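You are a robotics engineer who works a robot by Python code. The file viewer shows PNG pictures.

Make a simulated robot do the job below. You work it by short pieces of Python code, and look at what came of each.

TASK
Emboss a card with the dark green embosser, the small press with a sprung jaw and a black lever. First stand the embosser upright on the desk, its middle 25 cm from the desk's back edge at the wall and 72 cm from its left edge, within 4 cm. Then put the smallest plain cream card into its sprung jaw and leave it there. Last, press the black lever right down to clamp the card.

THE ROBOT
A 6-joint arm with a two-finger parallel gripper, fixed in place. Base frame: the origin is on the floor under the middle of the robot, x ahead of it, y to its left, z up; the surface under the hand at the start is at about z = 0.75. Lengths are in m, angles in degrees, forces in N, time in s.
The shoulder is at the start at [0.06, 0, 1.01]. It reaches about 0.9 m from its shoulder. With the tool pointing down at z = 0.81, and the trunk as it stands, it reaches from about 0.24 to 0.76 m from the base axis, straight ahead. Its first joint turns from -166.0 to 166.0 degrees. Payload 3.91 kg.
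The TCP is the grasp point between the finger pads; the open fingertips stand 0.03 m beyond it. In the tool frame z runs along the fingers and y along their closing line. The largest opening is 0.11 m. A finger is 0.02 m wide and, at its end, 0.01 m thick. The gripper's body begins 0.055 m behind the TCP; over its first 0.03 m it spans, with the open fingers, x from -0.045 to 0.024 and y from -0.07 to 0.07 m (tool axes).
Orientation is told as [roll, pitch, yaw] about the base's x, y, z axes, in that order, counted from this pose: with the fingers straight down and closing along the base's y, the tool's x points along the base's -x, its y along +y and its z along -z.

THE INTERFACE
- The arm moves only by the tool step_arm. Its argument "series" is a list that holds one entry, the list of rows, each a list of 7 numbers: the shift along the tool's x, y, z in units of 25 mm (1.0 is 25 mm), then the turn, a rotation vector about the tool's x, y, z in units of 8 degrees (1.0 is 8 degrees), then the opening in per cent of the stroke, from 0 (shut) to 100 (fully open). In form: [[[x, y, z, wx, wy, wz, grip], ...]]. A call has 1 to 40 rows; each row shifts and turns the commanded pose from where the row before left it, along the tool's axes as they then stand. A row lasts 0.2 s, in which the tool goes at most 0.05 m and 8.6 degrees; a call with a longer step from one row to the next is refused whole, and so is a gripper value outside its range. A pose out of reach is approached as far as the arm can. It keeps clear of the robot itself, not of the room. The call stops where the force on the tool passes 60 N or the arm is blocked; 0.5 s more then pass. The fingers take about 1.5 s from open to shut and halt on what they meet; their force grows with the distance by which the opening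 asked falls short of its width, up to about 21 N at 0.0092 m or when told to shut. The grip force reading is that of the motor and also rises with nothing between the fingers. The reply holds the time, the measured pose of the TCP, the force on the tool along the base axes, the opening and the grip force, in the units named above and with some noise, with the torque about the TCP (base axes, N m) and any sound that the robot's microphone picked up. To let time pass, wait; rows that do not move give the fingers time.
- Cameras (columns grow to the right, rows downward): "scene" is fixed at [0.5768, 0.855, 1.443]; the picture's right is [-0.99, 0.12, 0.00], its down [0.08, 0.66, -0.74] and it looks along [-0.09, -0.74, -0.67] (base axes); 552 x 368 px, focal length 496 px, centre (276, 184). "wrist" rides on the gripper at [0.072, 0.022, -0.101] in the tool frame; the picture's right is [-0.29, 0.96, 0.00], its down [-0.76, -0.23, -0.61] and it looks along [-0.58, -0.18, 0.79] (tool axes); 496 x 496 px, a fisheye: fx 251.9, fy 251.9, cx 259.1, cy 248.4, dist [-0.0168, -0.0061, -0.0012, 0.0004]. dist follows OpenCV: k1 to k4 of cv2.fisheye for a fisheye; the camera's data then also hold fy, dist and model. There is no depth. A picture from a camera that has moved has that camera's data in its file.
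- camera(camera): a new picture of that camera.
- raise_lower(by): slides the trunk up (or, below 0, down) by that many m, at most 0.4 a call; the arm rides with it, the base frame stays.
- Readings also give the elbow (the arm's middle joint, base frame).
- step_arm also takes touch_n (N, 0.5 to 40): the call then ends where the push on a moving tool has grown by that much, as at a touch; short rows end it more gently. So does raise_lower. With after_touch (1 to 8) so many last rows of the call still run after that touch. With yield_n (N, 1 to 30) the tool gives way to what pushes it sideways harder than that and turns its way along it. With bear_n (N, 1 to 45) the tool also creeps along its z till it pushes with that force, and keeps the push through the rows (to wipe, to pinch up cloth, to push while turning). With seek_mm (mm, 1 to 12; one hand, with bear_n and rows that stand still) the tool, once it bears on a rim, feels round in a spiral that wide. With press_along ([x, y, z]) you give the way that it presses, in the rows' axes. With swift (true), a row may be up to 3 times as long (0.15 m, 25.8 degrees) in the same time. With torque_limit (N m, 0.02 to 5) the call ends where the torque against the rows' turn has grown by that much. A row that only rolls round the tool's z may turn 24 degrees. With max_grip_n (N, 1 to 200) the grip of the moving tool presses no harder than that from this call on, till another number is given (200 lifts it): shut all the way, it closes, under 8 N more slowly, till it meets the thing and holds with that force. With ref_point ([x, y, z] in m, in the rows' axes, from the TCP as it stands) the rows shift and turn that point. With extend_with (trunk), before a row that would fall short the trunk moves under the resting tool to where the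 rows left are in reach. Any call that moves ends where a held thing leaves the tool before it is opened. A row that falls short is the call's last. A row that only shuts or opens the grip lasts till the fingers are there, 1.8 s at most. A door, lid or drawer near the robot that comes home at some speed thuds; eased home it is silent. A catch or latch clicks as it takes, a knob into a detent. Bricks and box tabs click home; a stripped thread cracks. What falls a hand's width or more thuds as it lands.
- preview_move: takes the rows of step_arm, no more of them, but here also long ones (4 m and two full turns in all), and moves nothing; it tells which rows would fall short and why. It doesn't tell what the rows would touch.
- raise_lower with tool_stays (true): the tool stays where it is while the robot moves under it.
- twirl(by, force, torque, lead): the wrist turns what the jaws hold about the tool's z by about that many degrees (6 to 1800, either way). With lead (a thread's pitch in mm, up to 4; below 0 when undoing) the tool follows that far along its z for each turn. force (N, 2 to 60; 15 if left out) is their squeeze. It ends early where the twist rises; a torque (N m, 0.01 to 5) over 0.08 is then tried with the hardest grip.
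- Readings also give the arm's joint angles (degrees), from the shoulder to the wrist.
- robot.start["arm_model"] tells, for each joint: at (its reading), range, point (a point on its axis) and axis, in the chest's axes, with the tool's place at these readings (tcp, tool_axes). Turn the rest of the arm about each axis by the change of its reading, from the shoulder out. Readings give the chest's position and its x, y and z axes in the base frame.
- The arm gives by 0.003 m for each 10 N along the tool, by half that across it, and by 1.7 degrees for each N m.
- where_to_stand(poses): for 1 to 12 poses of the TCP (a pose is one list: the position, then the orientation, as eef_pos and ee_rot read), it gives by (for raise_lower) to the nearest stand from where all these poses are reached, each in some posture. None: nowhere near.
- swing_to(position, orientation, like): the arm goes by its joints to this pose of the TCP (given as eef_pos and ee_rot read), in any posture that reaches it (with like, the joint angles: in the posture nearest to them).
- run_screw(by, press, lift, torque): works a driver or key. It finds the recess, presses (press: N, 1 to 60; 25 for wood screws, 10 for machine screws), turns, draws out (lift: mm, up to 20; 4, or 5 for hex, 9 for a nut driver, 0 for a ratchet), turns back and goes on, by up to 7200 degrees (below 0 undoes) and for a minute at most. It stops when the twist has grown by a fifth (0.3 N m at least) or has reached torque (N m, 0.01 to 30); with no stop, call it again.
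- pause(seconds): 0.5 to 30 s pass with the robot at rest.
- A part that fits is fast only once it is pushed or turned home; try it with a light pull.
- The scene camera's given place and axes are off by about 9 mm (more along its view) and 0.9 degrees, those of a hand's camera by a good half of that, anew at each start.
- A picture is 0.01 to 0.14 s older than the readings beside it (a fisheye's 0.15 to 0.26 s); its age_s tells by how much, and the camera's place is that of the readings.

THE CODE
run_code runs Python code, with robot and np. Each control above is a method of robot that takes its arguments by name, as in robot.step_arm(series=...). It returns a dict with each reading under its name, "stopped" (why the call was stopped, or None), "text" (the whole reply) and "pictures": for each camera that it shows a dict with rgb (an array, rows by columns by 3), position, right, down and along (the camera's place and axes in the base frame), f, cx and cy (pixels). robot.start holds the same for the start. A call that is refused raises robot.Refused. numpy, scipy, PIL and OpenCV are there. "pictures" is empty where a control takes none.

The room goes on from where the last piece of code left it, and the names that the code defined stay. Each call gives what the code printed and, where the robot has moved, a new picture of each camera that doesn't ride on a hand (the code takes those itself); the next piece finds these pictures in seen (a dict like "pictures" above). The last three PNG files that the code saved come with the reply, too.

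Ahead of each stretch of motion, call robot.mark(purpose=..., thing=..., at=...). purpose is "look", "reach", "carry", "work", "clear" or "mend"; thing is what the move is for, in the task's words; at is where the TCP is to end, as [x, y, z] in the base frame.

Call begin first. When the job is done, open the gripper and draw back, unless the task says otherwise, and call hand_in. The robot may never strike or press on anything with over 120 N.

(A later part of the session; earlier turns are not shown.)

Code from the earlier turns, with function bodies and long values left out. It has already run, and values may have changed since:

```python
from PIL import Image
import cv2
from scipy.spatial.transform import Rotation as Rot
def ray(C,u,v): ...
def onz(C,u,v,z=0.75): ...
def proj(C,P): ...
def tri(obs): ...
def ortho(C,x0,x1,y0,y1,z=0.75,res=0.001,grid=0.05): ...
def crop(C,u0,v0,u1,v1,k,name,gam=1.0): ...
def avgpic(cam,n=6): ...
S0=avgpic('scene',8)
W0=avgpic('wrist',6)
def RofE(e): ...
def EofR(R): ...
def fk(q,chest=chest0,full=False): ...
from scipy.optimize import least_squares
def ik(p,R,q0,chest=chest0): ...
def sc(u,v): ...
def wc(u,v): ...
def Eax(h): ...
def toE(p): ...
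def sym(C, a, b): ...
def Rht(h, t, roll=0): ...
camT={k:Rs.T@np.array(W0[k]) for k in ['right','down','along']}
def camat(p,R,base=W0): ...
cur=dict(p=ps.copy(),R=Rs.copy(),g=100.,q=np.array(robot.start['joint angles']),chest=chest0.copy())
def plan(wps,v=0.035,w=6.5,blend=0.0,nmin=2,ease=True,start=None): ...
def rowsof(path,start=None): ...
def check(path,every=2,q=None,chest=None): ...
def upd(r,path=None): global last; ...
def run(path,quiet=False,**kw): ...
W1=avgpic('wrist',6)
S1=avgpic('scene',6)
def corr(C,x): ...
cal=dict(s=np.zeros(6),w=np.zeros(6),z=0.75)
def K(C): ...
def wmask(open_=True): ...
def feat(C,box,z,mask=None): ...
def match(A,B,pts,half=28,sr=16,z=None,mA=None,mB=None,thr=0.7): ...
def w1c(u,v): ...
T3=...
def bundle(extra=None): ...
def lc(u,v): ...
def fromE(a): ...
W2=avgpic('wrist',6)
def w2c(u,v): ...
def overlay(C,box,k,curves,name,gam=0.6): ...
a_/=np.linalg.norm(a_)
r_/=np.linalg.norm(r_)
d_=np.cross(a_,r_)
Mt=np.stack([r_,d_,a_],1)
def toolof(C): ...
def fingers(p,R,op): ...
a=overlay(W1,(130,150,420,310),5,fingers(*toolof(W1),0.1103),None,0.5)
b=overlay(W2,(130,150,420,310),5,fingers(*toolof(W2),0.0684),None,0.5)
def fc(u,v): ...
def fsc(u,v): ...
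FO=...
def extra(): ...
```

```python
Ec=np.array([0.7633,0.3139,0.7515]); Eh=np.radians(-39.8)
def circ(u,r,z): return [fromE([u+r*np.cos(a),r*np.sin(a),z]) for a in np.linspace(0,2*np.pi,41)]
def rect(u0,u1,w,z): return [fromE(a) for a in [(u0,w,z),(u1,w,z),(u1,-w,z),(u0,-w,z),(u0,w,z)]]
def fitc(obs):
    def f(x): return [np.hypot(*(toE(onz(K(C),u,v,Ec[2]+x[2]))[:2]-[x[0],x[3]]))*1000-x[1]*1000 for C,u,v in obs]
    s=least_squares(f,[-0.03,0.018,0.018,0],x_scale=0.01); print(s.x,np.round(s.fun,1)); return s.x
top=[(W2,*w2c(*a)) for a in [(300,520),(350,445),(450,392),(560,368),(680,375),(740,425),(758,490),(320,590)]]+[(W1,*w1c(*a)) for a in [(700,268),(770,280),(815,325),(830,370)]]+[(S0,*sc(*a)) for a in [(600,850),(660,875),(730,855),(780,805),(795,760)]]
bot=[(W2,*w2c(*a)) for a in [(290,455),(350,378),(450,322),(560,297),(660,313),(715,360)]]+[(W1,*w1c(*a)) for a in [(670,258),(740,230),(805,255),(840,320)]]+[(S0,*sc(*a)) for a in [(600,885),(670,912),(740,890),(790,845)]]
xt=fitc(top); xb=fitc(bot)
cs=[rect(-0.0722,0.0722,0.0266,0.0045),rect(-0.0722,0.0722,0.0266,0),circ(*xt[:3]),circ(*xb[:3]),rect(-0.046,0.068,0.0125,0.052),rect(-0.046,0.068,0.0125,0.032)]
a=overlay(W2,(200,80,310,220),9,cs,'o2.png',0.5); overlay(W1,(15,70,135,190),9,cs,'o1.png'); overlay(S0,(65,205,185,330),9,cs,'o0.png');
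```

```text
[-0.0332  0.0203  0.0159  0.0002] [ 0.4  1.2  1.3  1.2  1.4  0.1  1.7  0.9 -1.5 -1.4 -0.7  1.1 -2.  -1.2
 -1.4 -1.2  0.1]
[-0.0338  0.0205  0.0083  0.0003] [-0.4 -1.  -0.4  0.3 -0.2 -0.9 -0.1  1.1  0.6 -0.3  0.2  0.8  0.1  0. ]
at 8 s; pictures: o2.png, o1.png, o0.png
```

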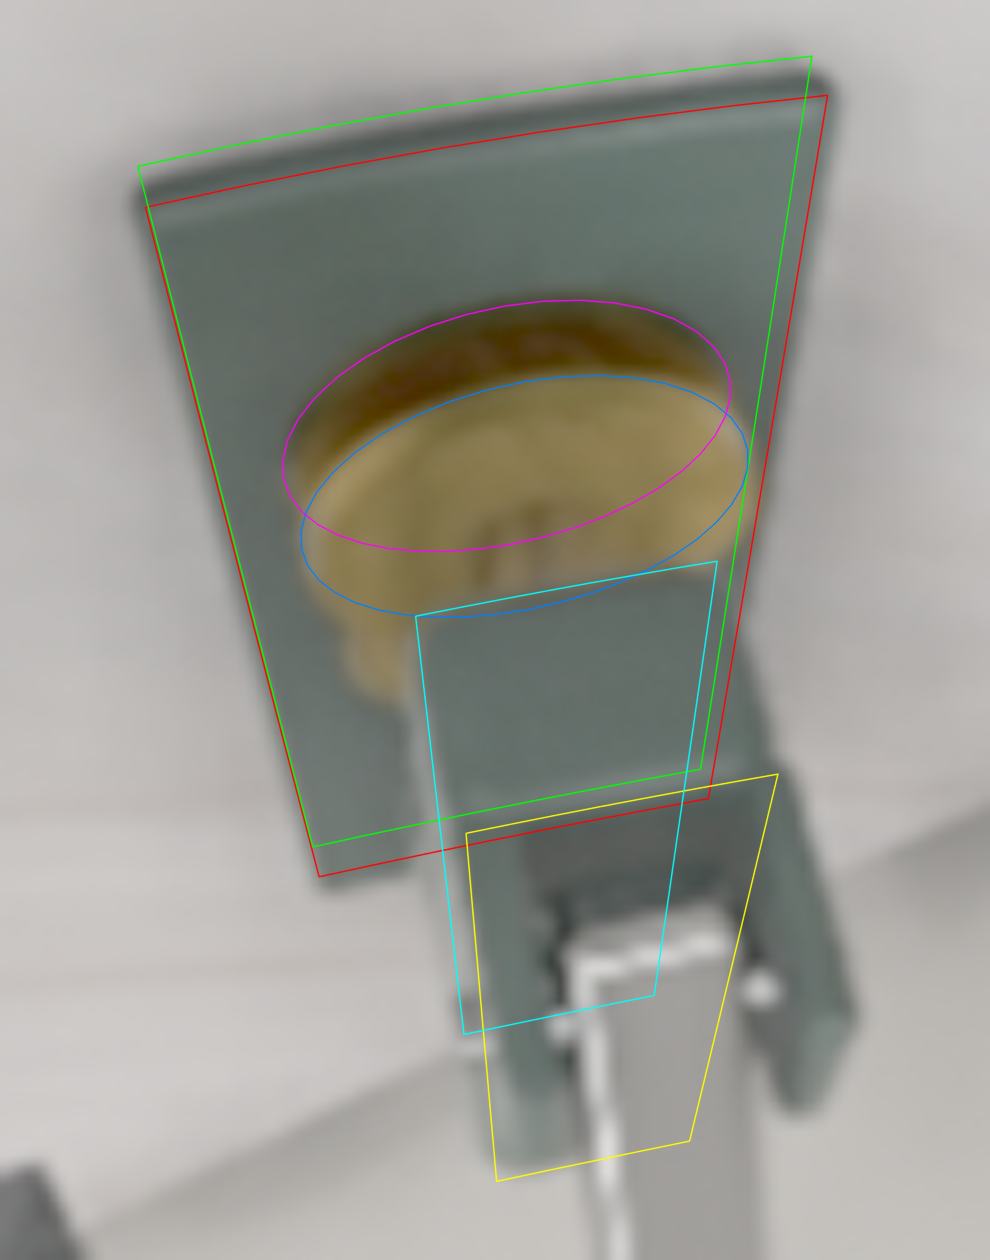

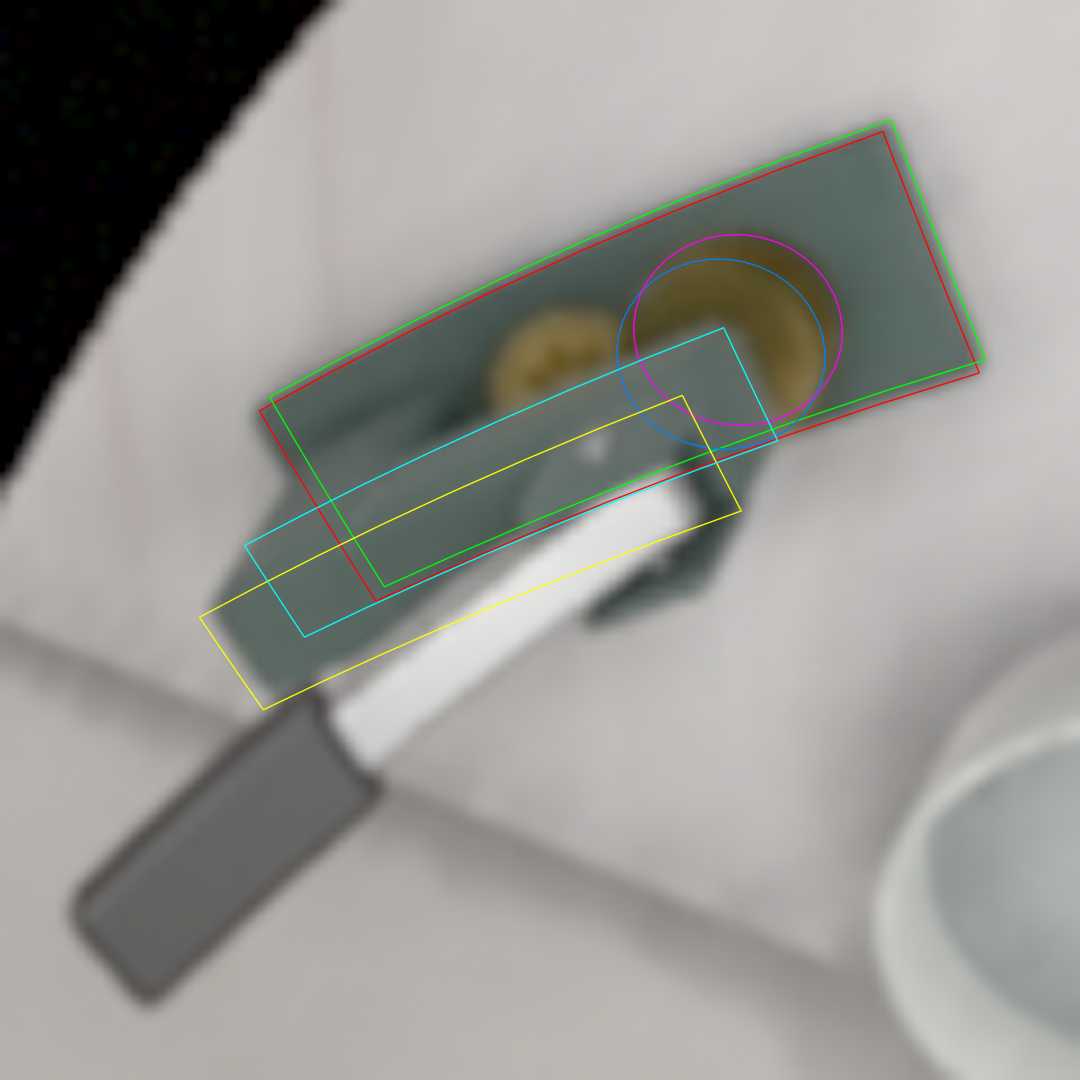

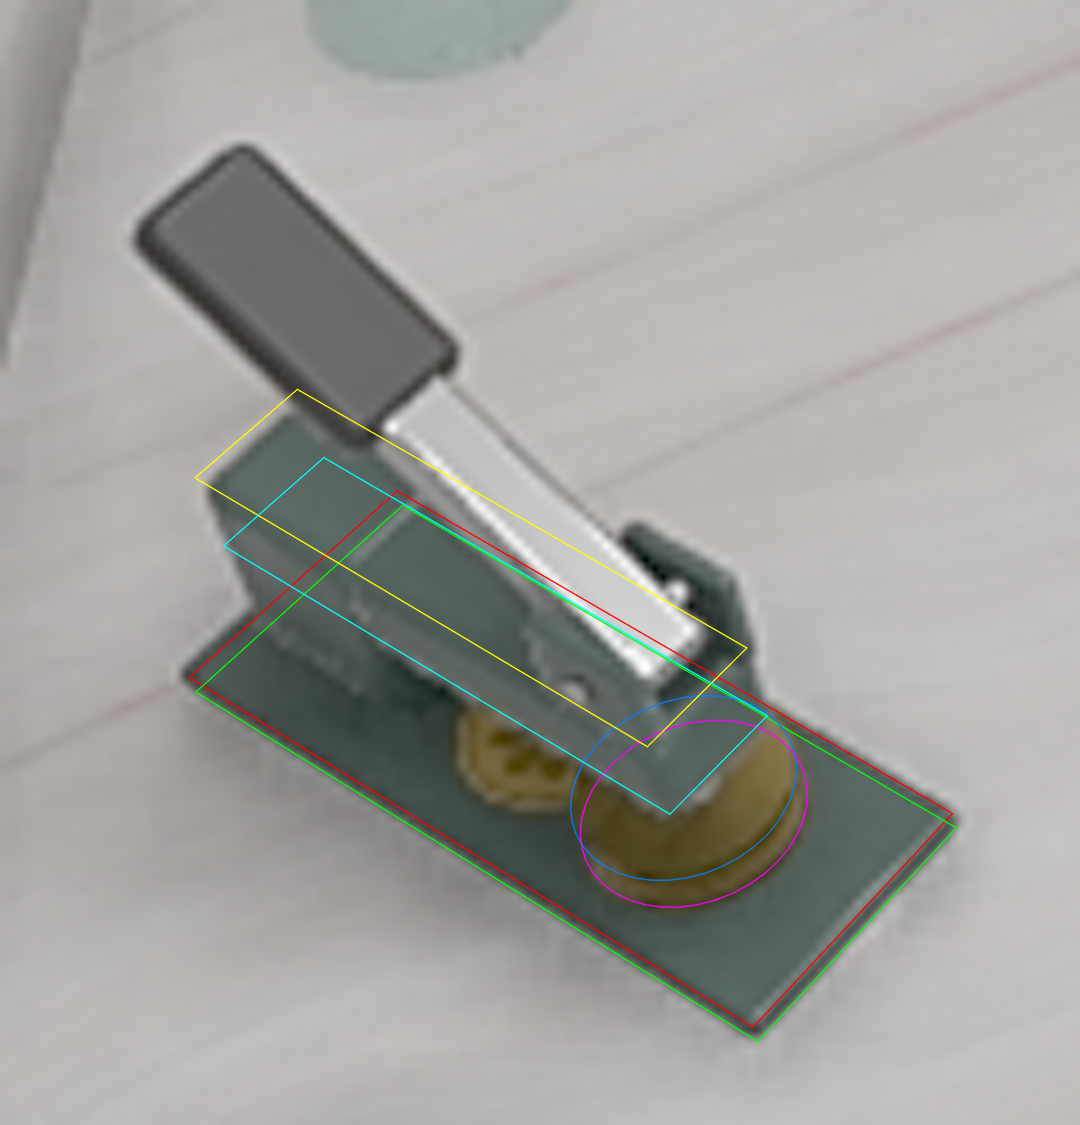

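```python
Rg=Rht(-28,48); pg=fromE([-0.002,0,0.0535])
path=plan([(pg,Rg,52)],v=0.018)
check(path)
robot.mark(purpose='reach',thing='the dark green embosser',at=pg.tolist())
r=run(path)
W3=avgpic('wrist',4)
overlay(W3,(120,40,400,320),4,cs+fingers(*toolof(W3),r['gripper_width']),'o3.png',0.6); print(toE(toolof(W3)[0]))
```

```text
0 [0.6972 0.3507 0.8478] [-40.  77.   0.  31. -52.  62.  91.] 0.0
2 [0.7164 0.3401 0.835 ] [-38.  80.   0.  27. -51.  61.  88.] 0.0
4 [0.7388 0.3278 0.8202] [-36.  84.   0.  22. -50.  61.  85.] 0.0
6 [0.7581 0.3172 0.8074] [-35.  88.   0.  15. -49.  61.  81.] 0.0
7 [0.7618 0.3152 0.805 ] [-34.  89.   0.  13. -49.  61.  81.] 0.0
time: 9.9
eef_pos: [0.762, 0.3151, 0.8041]
ee_rot: [-0.5, -48.1, -27.6]
contact_force: [0.1, -0.1, 0.2]
wrist_torque: [0.01, -0.01, -0.02]
gripper_width: 0.0579
grip_force: 0.1
joint angles: [-34.3, 89.6, 0.0, 12.5, -48.7, 61.7, 80.1]
elbow: [0.3608, 0.2047, 1.0426]
joints allow a turn about the tool's z of: [90.0, -250.0]
trunk travel left (down, up): [-0.45, 0.14]
chest position: [0.0014, 0.0019, 1.0095]
chest axes: [[1.0, 0.0, -0.0013], [0.0, 1.0, -0.0014], [0.0013, 0.0014, 1.0]]
aim [0.7618 0.3152 0.805 ] [  0. -48. -28.]
[-0.0024 -0.0005  0.0532]
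at 10 s; pictures: scene, o3.png
```

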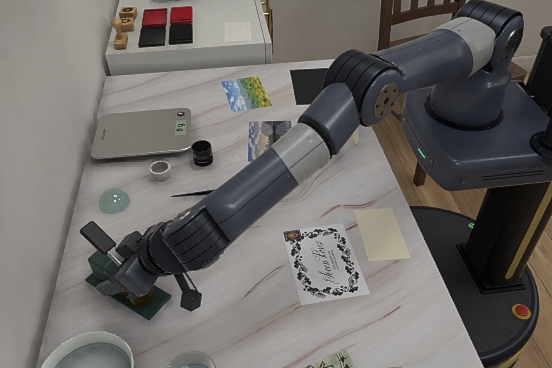

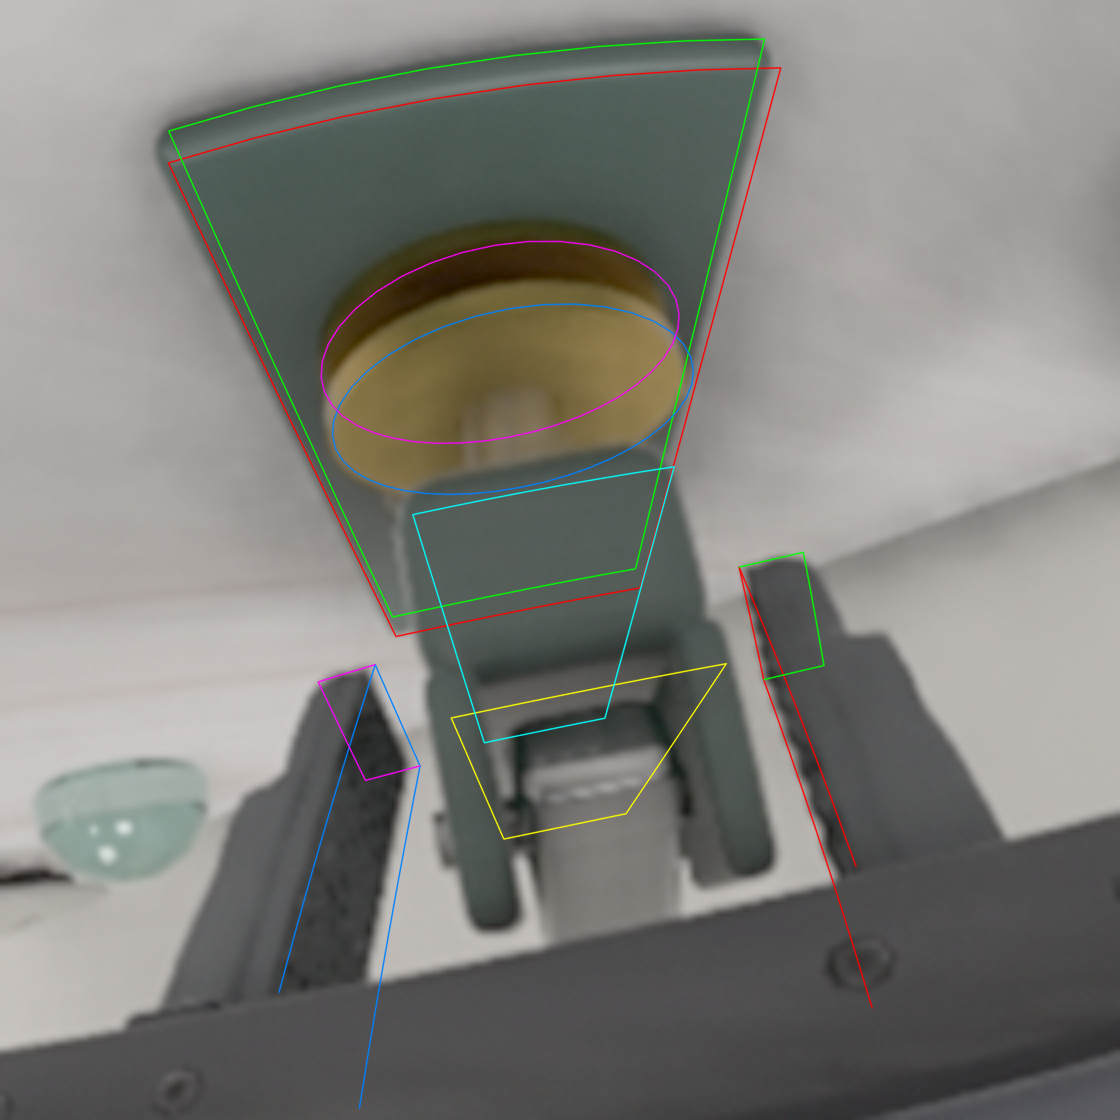

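```python
def hold(g,n=1): return [(cur['p'].copy(),cur['R'].copy(),g)]*n
r=run(hold(0,2))
W4=avgpic('wrist',6)
crop(W4,120,40,400,320,4,'w4.png',0.6)
S4=avgpic('scene',4); crop(S4,65,205,205,330,8,'s4.png',0.6)
```

```text
time: 11.1
eef_pos: [0.7617, 0.315, 0.8045]
ee_rot: [-0.1, -48.0, -28.0]
contact_force: [-0.9, -1.2, 0.5]
mean force: [-0.11, -0.02, 0.44]
wrist_torque: [0.12, -0.07, 0.09]
gripper_width: 0.0278
grip_force: 21.0
joint angles: [-34.3, 89.1, 0.0, 13.4, -48.8, 61.1, 80.7]
elbow: [0.3618, 0.2081, 1.0453]
joints allow a turn about the tool's z of: [90.0, -250.0]
trunk travel left (down, up): [-0.45, 0.14]
chest position: [0.0012, 0.0019, 1.0095]
chest axes: [[1.0, 0.0, -0.0011], [0.0, 1.0, -0.0014], [0.0011, 0.0014, 1.0]]
aim [0.7618 0.3152 0.805 ] [  0. -48. -28.]
at 11 s; pictures: scene, w4.png, s4.png
```

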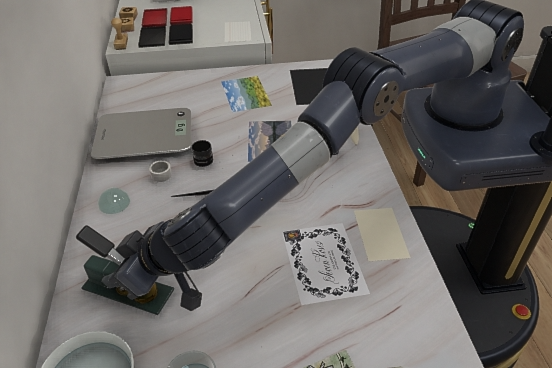

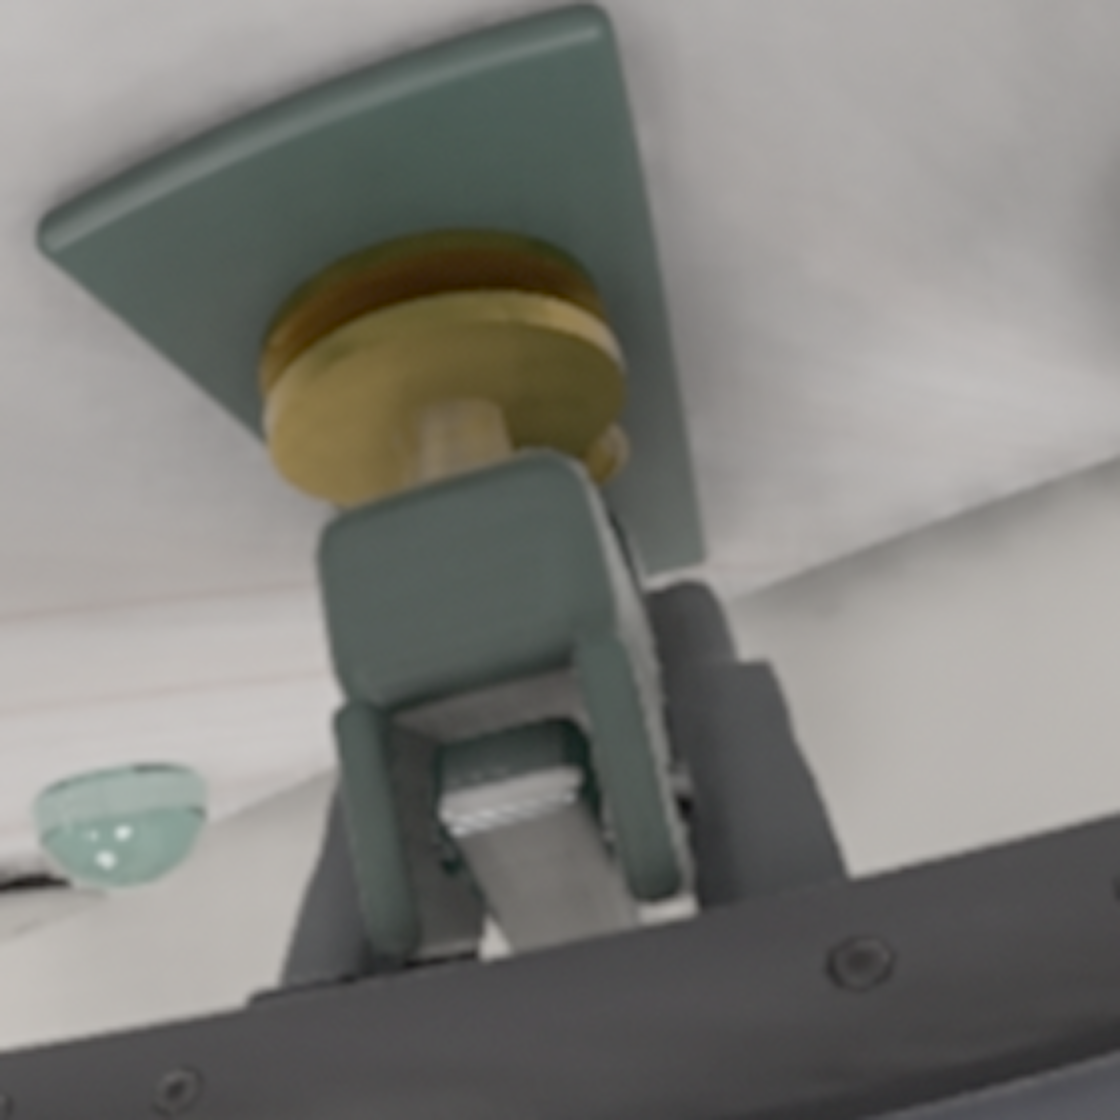

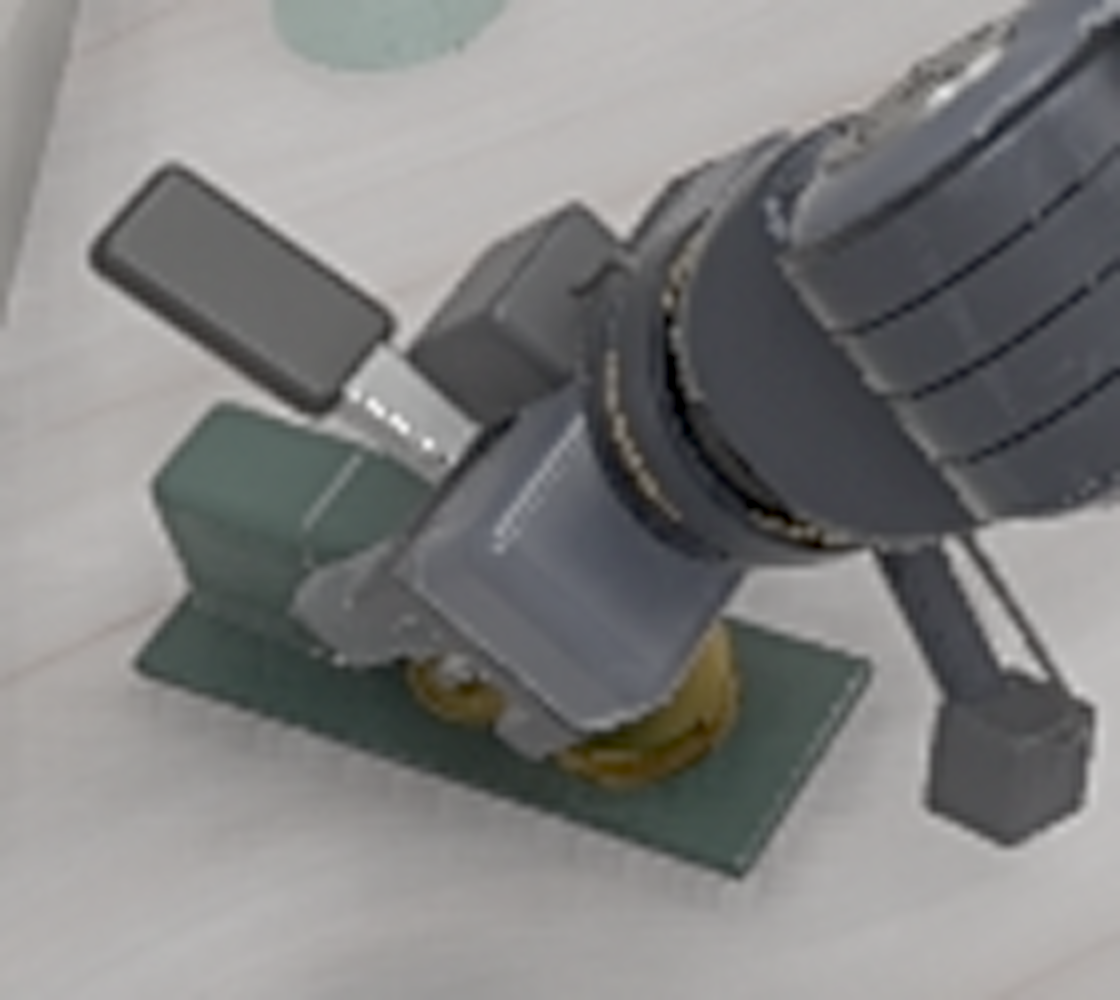

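```python
le=[onz(K(W1),*lc(*a),cal['z']) for a in [(993,495),(770,603),(270,833),(0,968)]]; print(le)
be=[onz(K(S0),u-.5,v-.5,cal['z']) for u,v in [(319/3,229/3),(110/3,1100/3),(1021/3,177/3),(1448/3,1100/3)]]; print(be)
yl=np.mean([p[1] for p in le]); xb_=be[1][0]
tgt=np.array([xb_-0.25,yl-0.72]); print('target',tgt)
assert abs(tgt[0]-0.634)<0.012 and abs(tgt[1]-0.295)<0.02
Rp=Rht(0,48); pp=np.array([tgt[0]-0.002,tgt[1],pg[2]])
robot.mark(purpose='carry',thing='the dark green embosser',at=pp.tolist())
path=plan([(pg+[-0.008,-0.003,0.028],Rg,0),(pp+[0.01,0.002,0.03],Rp,0),(pp+[0,0,0.012],Rp,0)],v=0.018,w=4,blend=0.7)
check(path,3)
r=run(path)
W5=avgpic('wrist',4)
crop(W5,120,40,400,320,4,'w5.png',0.6)
```

```text
[array([0.2291, 1.0204, 0.7519]), array([0.3487, 1.0209, 0.7519]), array([0.5929, 1.0164, 0.7519]), array([0.7336, 1.0254, 0.7519])]
[array([ 0.8855, -0.4167,  0.7519]), array([0.8868, 0.437 , 0.7519]), array([ 0.2284, -0.4151,  0.7519]), array([0.232 , 0.5278, 0.7519])]
target [0.6368 0.3007]
0 [0.7601 0.3146 0.8104] [-34.  88.   0.  15. -49.  61.  81.] 0.0
3 [0.733  0.3104 0.8332] [-35.  76.   0.  36. -53.  51.  86.] 0.0
6 [0.6879 0.3065 0.8342] [-35.  66.   0.  58. -63.  37.  93.] 0.0
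9 [0.6451 0.3024 0.8294] [-35.  60.   0.  73. -80.  26. 104.] 0.0
11 [0.6348 0.3007 0.817 ] [-35.  61.   0.  75. -85.  26. 110.] 0.0
time: 13.8
eef_pos: [0.6324, 0.3016, 0.8171]
ee_rot: [-0.3, -47.8, 0.2]
contact_force: [0.1, 0.3, -6.6]
wrist_torque: [-0.02, 0.06, 0.02]
gripper_width: 0.0279
grip_force: 20.3
joint angles: [-35.5, 60.3, 0.0, 75.0, -84.4, 25.7, 109.2]
elbow: [0.305, 0.174, 1.2165]
joints allow a turn about the tool's z of: [60.0, -280.0]
trunk travel left (down, up): [-0.45, 0.14]
chest position: [0.0016, 0.0021, 1.0104]
chest axes: [[1.0, 0.0, -0.0014], [0.0, 1.0, -0.0015], [0.0014, 0.0015, 1.0]]
aim [0.6348 0.3007 0.817 ] [  0. -48.   0.]
at 14 s; pictures: scene, w5.png
```

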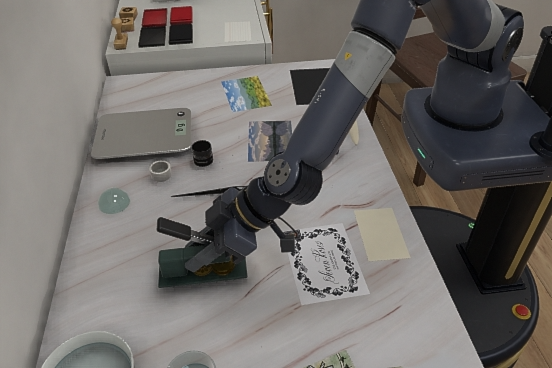

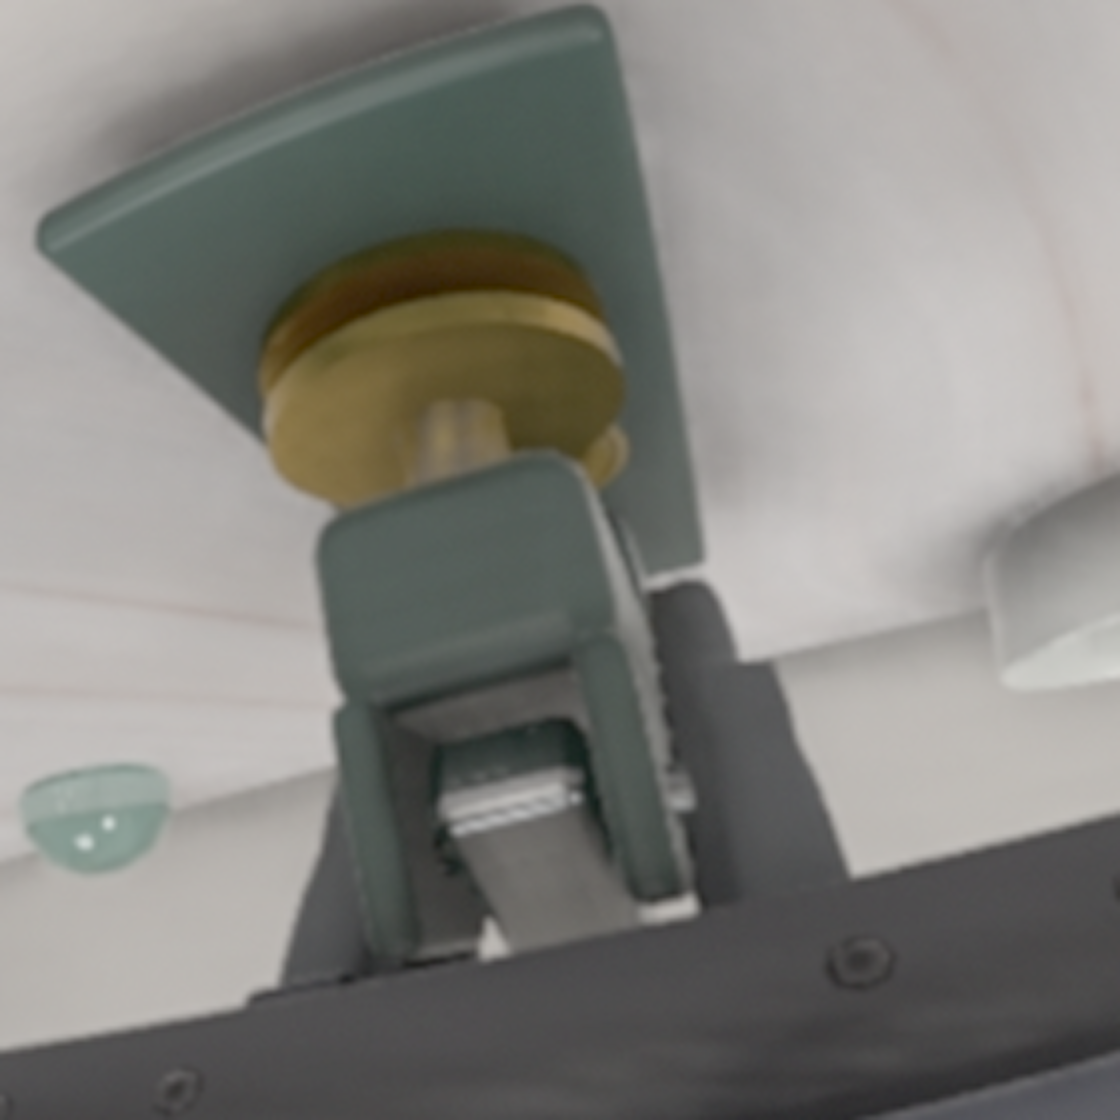

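```python
path=plan([(pp+[0,0,-0.0008],Rp,0)],v=0.003)
r=run(path,touch_n=7)
```

```text
time: 15.5
eef_pos: [0.6336, 0.3017, 0.8049]
ee_rot: [-0.2, -48.1, 0.1]
contact_force: [-1.0, -1.2, -5.5]
wrist_torque: [0.05, -0.02, 0.01]
gripper_width: 0.0279
grip_force: 21.5
joint angles: [-35.6, 61.9, 0.0, 74.6, -87.1, 25.7, 112.3]
elbow: [0.3118, 0.1784, 1.2074]
joints allow a turn about the tool's z of: [60.0, -280.0]
trunk travel left (down, up): [-0.45, 0.14]
chest position: [0.0014, 0.002, 1.0105]
chest axes: [[1.0, 0.0, -0.0012], [0.0, 1.0, -0.0014], [0.0012, 0.0014, 1.0]]
aim [0.6348 0.3007 0.8042] [  0. -48.   0.]
at 16 s; pictures: scene
```

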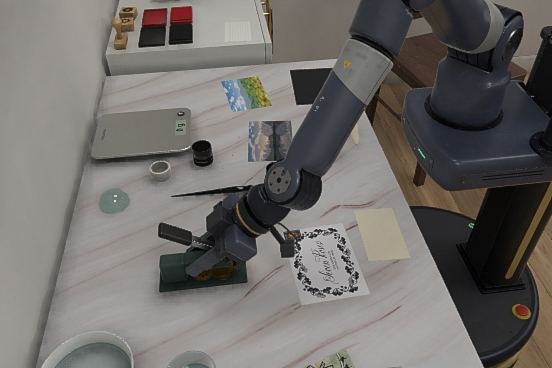

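```python
path=plan([(pp+[0,0,-0.002],Rp,0)],v=0.003)
r=run(path,touch_n=7)
```

```text
time: 16.3
eef_pos: [0.6338, 0.3018, 0.8047]
ee_rot: [-0.2, -48.0, 0.0]
contact_force: [-1.5, -0.3, -2.7]
wrist_torque: [0.09, -0.2, -0.02]
gripper_width: 0.0279
grip_force: 21.0
joint angles: [-35.6, 62.0, 0.0, 74.5, -87.4, 25.7, 112.6]
elbow: [0.3087, 0.1804, 1.2051]
joints allow a turn about the tool's z of: [60.0, -280.0]
trunk travel left (down, up): [-0.45, 0.14]
chest position: [0.0012, 0.0019, 1.0105]
chest axes: [[1.0, 0.0, -0.001], [0.0, 1.0, -0.0013], [0.001, 0.0013, 1.0]]
aim [0.6348 0.3007 0.803 ] [  0. -48.   0.]
at 16 s; pictures: scene
```

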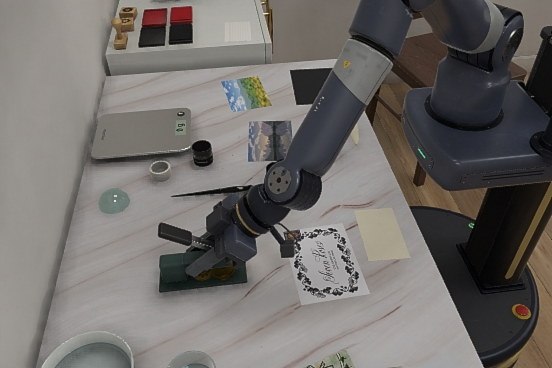

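```python
def cc(u,v): return (330+(u+.5)/10-.5,190+(v+.5)/10-.5)
CC=np.array([onz(K(S0),*cc(*a),cal['z']) for a in [(238,203),(622,177),(807,680),(385,712)]]); print(CC)
Cc=CC.mean(0); dl=(CC[2]+CC[3]-CC[0]-CC[1])/2; Ch=np.degrees(np.arctan2(dl[1],dl[0])); print(Cc,Ch,np.linalg.norm(dl),np.linalg.norm(CC[0]+CC[3]-CC[1]-CC[2])/2)
dl/=np.linalg.norm(dl)
Rc=Rht(Ch,0); pc=Cc-0.024*dl+[0,0,0.03]
pb=pp-0.085*Rp[:,2]+[0,0,0.005]
robot.mark(purpose='clear',thing='the dark green embosser',at=pb.tolist())
r=run(hold(48,1)+plan([(pb,Rp,55)],v=0.022,start=dict(cur,g=48)),quiet=True); print(r['text'])
W6=avgpic('wrist',4)
robot.mark(purpose='reach',thing='the smallest plain cream card',at=pc.tolist())
path=plan([(pc+[0.03,0.005,0.06],Rht(Ch-8,4),80),(pc+[0,0,0.02],Rc,80)],v=0.035,w=7.5,blend=0.6)
check(path,3)
r=run(path)
W7=avgpic('wrist',6); S7=avgpic('scene',6)
overlay(W7,(60,20,460,320),3,[np.vstack([CC,CC[:1]])]+fingers(*toolof(W7),r['gripper_width']),'o7.png',0.8)
crop(S7,140,200,270,310,9,'s7.png',0.6)
```

```text
[[0.34   0.1853 0.7519]
 [0.2635 0.189  0.7519]
 [0.2692 0.316  0.7519]
 [0.3454 0.3125 0.7519]]
[0.3045 0.2507 0.7519] 87.4940918013359 0.12722808543787617 0.07639429633249921
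time: 19.2
eef_pos: [0.571, 0.3004, 0.8671]
ee_rot: [-0.4, -47.8, 0.4]
contact_force: [0.2, 0.1, 0.2]
wrist_torque: [-0.04, 0.02, -0.02]
gripper_width: 0.0591
grip_force: 0.0
joint angles: [-39.9, 49.3, 0.0, 87.0, -83.7, 28.7, 112.0]
elbow: [0.259, 0.165, 1.2708]
joints allow a turn about the tool's z of: [60.0, -280.0]
trunk travel left (down, up): [-0.45, 0.14]
chest position: [0.0012, 0.0017, 1.0089]
chest axes: [[1.0, 0.0, -0.0007], [0.0, 1.0, -0.0012], [0.0007, 0.0012, 1.0]]
0 [0.5654 0.2989 0.8662] [-40.  49.   0.  88. -84.  27. 111.] 0.0
3 [0.5139 0.284  0.8608] [-38.  43.   0.  97. -74.  17.  86.] 0.0
6 [0.4571 0.2676 0.8549] [-37.  37.   0. 104. -30.  13.  24.] 0.0
9 [0.4003 0.2511 0.8489] [-36.  34.   0. 108.  -0.  21. -22.] 0.0
12 [0.3434 0.2348 0.8412] [-38.  33.   0. 111.   5.  32. -42.] 0.0
15 [0.3035 0.2267 0.8019] [-43.  37.   0. 114.   0.  29. -45.] 0.0
time: 23.6
eef_pos: [0.3022, 0.2266, 0.8011]
ee_rot: [0.0, 0.1, 87.6]
contact_force: [0.6, -0.2, 0.4]
wrist_torque: [-0.03, 0.0, -0.01]
gripper_width: 0.0882
grip_force: 0.1
joint angles: [-43.0, 37.4, 0.0, 114.1, 0.0, 28.6, -44.4]
elbow: [0.2052, 0.1331, 1.3175]
joints allow a turn about the tool's z of: [210.0, -130.0]
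trunk travel left (down, up): [-0.45, 0.14]
chest position: [0.0008, 0.0016, 1.0089]
chest axes: [[1.0, 0.0, -0.0004], [0.0, 1.0, -0.0011], [0.0004, 0.0011, 1.0]]
aim [0.3035 0.2267 0.8019] [ 0.      0.     87.4941]
at 24 s; pictures: scene, o7.png, s7.png
```

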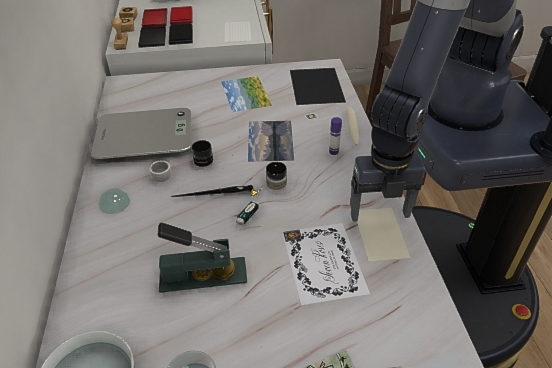

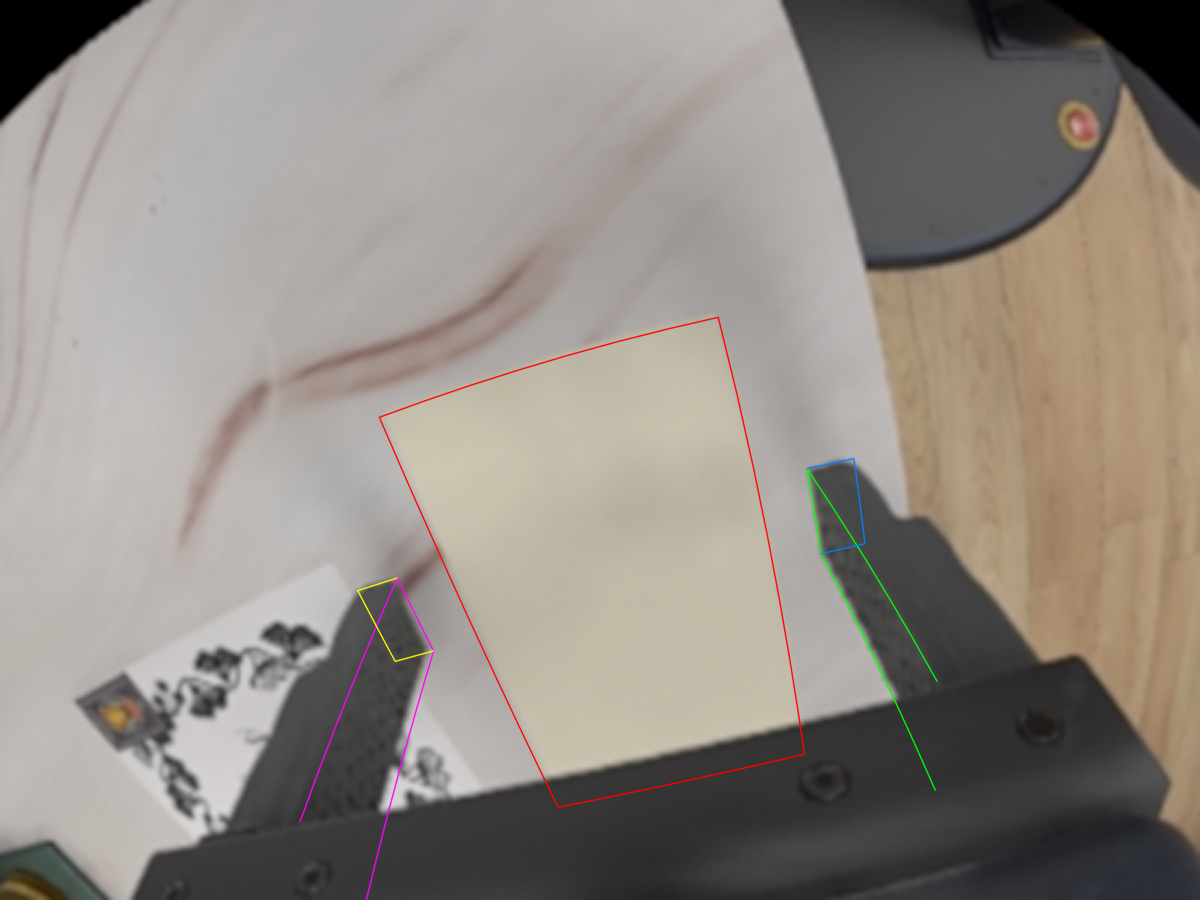

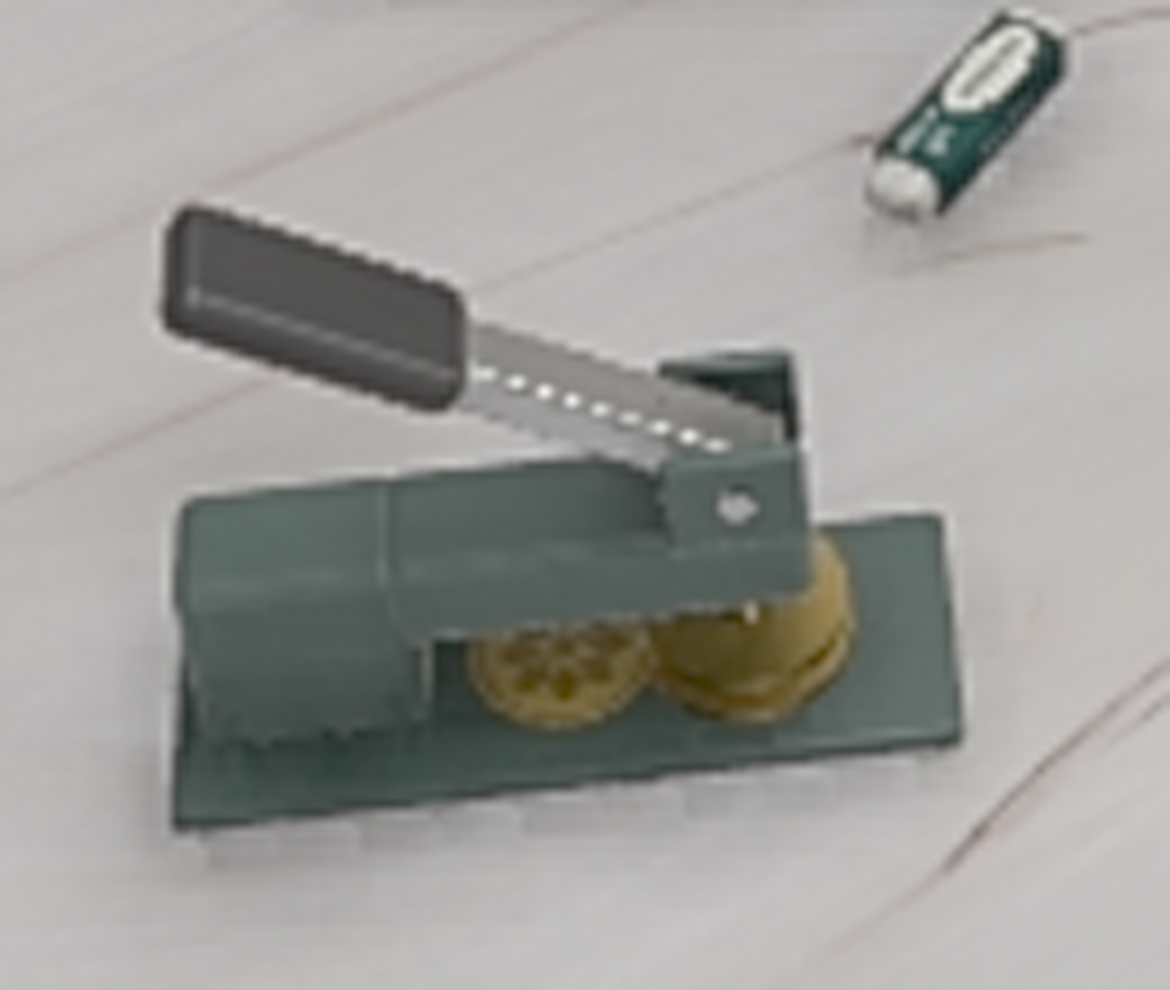

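```python
pc2=pc+[0.0003,0,0]
path=[(pc2+[0,0,dz],Rc,80) for dz in [0.015,0.010,0.006,0.003,0.002,0.001,0,-0.001,-0.002,-0.003,-0.004,-0.005]]
r=run(path,touch_n=2.0)
W8=avgpic('wrist',6); print(toolof(W8)[0],EofR(toolof(W8)[1]))
overlay(W8,(130,90,400,300),5,[np.vstack([CC,CC[:1]])],'o8.png',0.8);
```

```text
time: 26.3
eef_pos: [0.3036, 0.2262, 0.7811]
ee_rot: [0.0, 0.1, 87.6]
contact_force: [-0.3, -0.2, 0.0]
wrist_torque: [-0.01, 0.02, -0.01]
gripper_width: 0.0882
grip_force: 0.1
joint angles: [-42.9, 41.2, 0.0, 113.8, 0.0, 25.0, -44.5]
elbow: [0.2165, 0.148, 1.3051]
joints allow a turn about the tool's z of: [210.0, -130.0]
trunk travel left (down, up): [-0.45, 0.14]
chest position: [0.0008, 0.0016, 1.0089]
chest axes: [[1.0, 0.0, -0.0004], [0.0, 1.0, -0.0011], [0.0004, 0.0011, 1.0]]
stopped in row 11: the force on the tool changed by as much as was asked; the commanded pose now lies on the row's line, as far along as the tool got
aim [0.3038 0.2267 0.7769] [ 0.      0.     87.4941]
[0.3021 0.2276 0.7815] [ 0.0067  0.0574 87.5243]
at 26 s; pictures: scene, o8.png
```

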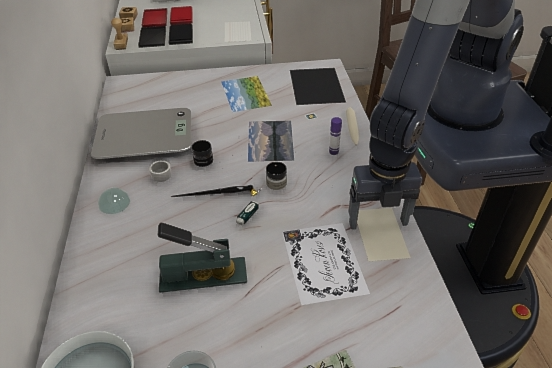

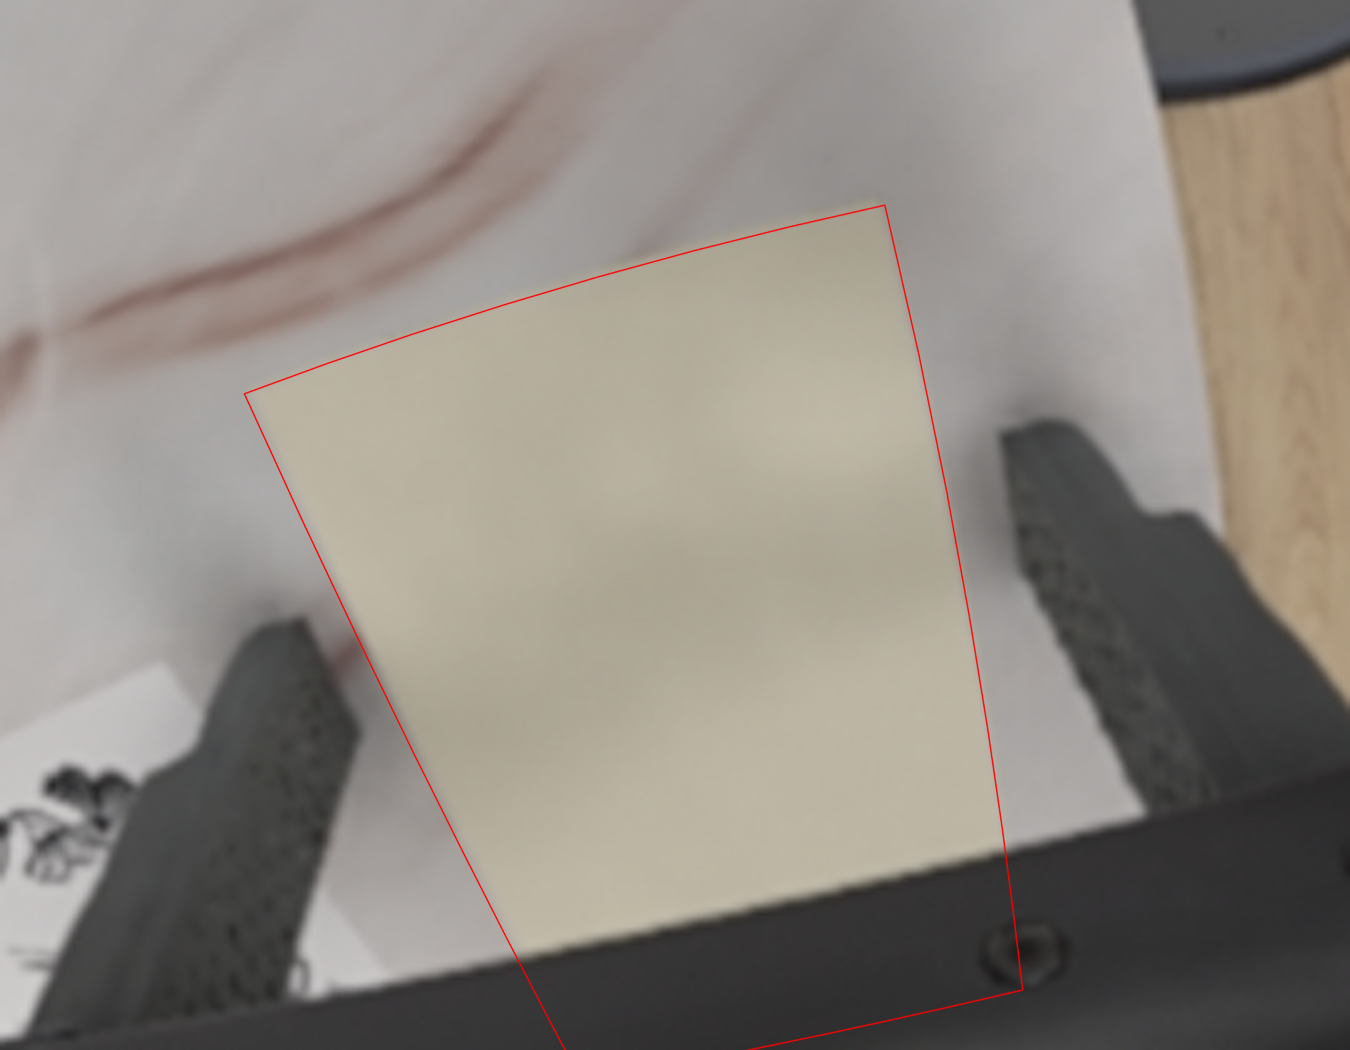

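```python
cur['p']=np.array([pc2[0],pc2[1],0.7812]); cur['R']=Rc.copy()
p1=cur['p']+[0,0,-0.0008]
r=run([(p1,Rc,80),(p1,Rc,80),(p1,Rc,80),(p1,Rc,80)])
print(r.get('mean force'))
```

```text
time: 27.1
eef_pos: [0.3028, 0.2267, 0.7799]
ee_rot: [0.0, 0.0, 87.6]
contact_force: [0.1, -0.1, 3.2]
mean force: [-0.36, -0.07, 3.56]
wrist_torque: [0.04, -0.15, 0.03]
gripper_width: 0.088
grip_force: 0.1
joint angles: [-43.0, 41.2, 0.0, 113.9, 0.1, 24.8, -44.5]
elbow: [0.2165, 0.148, 1.3051]
joints allow a turn about the tool's z of: [210.0, -130.0]
trunk travel left (down, up): [-0.45, 0.14]
chest position: [0.0007, 0.0015, 1.009]
chest axes: [[1.0, 0.0, -0.0003], [0.0, 1.0, -0.001], [0.0003, 0.001, 1.0]]
aim [0.3038 0.2267 0.7804] [ 0.      0.     87.4941]
[-0.36, -0.07, 3.56]
at 27 s; pictures: scene
```

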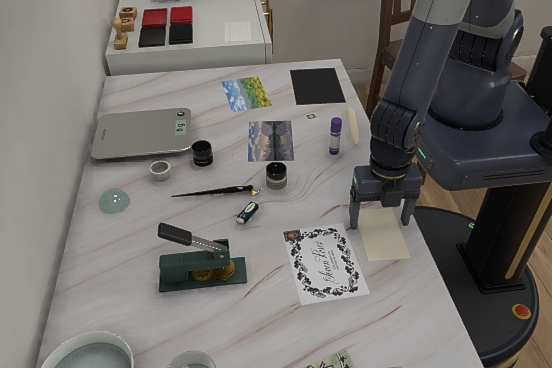

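```python
Rc2=Rot.from_euler('y',-0.3,degrees=True).as_matrix()@Rc
r=run([(p1,Rc2,73),(p1,Rc2,73),(p1,Rc2,73),(p1,Rc2,73)],max_grip_n=6)
```

```text
time: 28.5
eef_pos: [0.3028, 0.227, 0.7806]
ee_rot: [0.0, 0.0, 87.6]
contact_force: [-1.4, 0.5, 4.0]
mean force: [-1.3, 0.33, 3.08]
wrist_torque: [0.08, 0.22, -0.01]
gripper_width: 0.0796
grip_force: 0.1
joint angles: [-42.9, 41.3, 0.0, 113.8, 0.0, 24.8, -44.6]
elbow: [0.2165, 0.148, 1.3051]
joints allow a turn about the tool's z of: [210.0, -130.0]
trunk travel left (down, up): [-0.45, 0.14]
chest position: [0.0004, 0.0016, 1.0083]
chest axes: [[1.0, 0.0, -0.0003], [0.0, 1.0, -0.001], [0.0003, 0.001, 1.0]]
aim [0.3038 0.2267 0.7804] [-0.2997 -0.0131 87.4941]
at 29 s; pictures: scene
```

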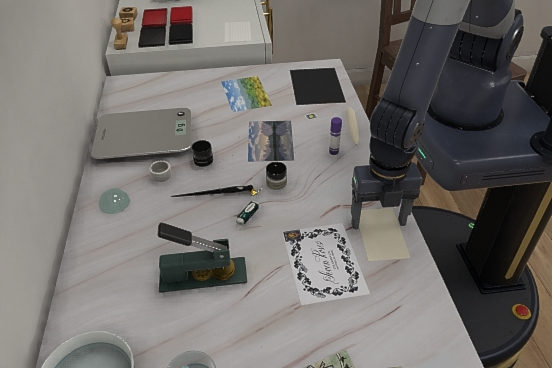

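```python
Rc2=Rot.from_euler('y',-0.12,degrees=True).as_matrix()@Rc
r=run([(p1,Rc2,67.5)]*4,max_grip_n=6)
W9=avgpic('wrist',6)
overlay(W9,(130,90,400,300),5,[np.vstack([CC,CC[:1]])],'o9.png',0.8);
S9=avgpic('scene',6); crop(S9,330,190,440,280,9,'s9.png',1.0)
```

```text
time: 29.5
eef_pos: [0.3024, 0.2271, 0.7806]
ee_rot: [0.0, 0.0, 87.5]
contact_force: [0.3, 0.6, 3.4]
mean force: [-0.58, 0.16, 4.61]
wrist_torque: [0.02, 0.19, -0.01]
gripper_width: 0.0722
grip_force: 0.3
joint angles: [-43.0, 41.2, 0.0, 113.9, 0.0, 24.8, -44.4]
elbow: [0.2165, 0.148, 1.3051]
joints allow a turn about the tool's z of: [210.0, -130.0]
trunk travel left (down, up): [-0.45, 0.14]
chest position: [0.0005, 0.0015, 1.0082]
chest axes: [[1.0, 0.0, -0.0003], [0.0, 1.0, -0.001], [0.0003, 0.001, 1.0]]
aim [0.3038 0.2267 0.7804] [-0.1199 -0.0052 87.4941]
at 30 s; pictures: scene, o9.png, s9.png
```

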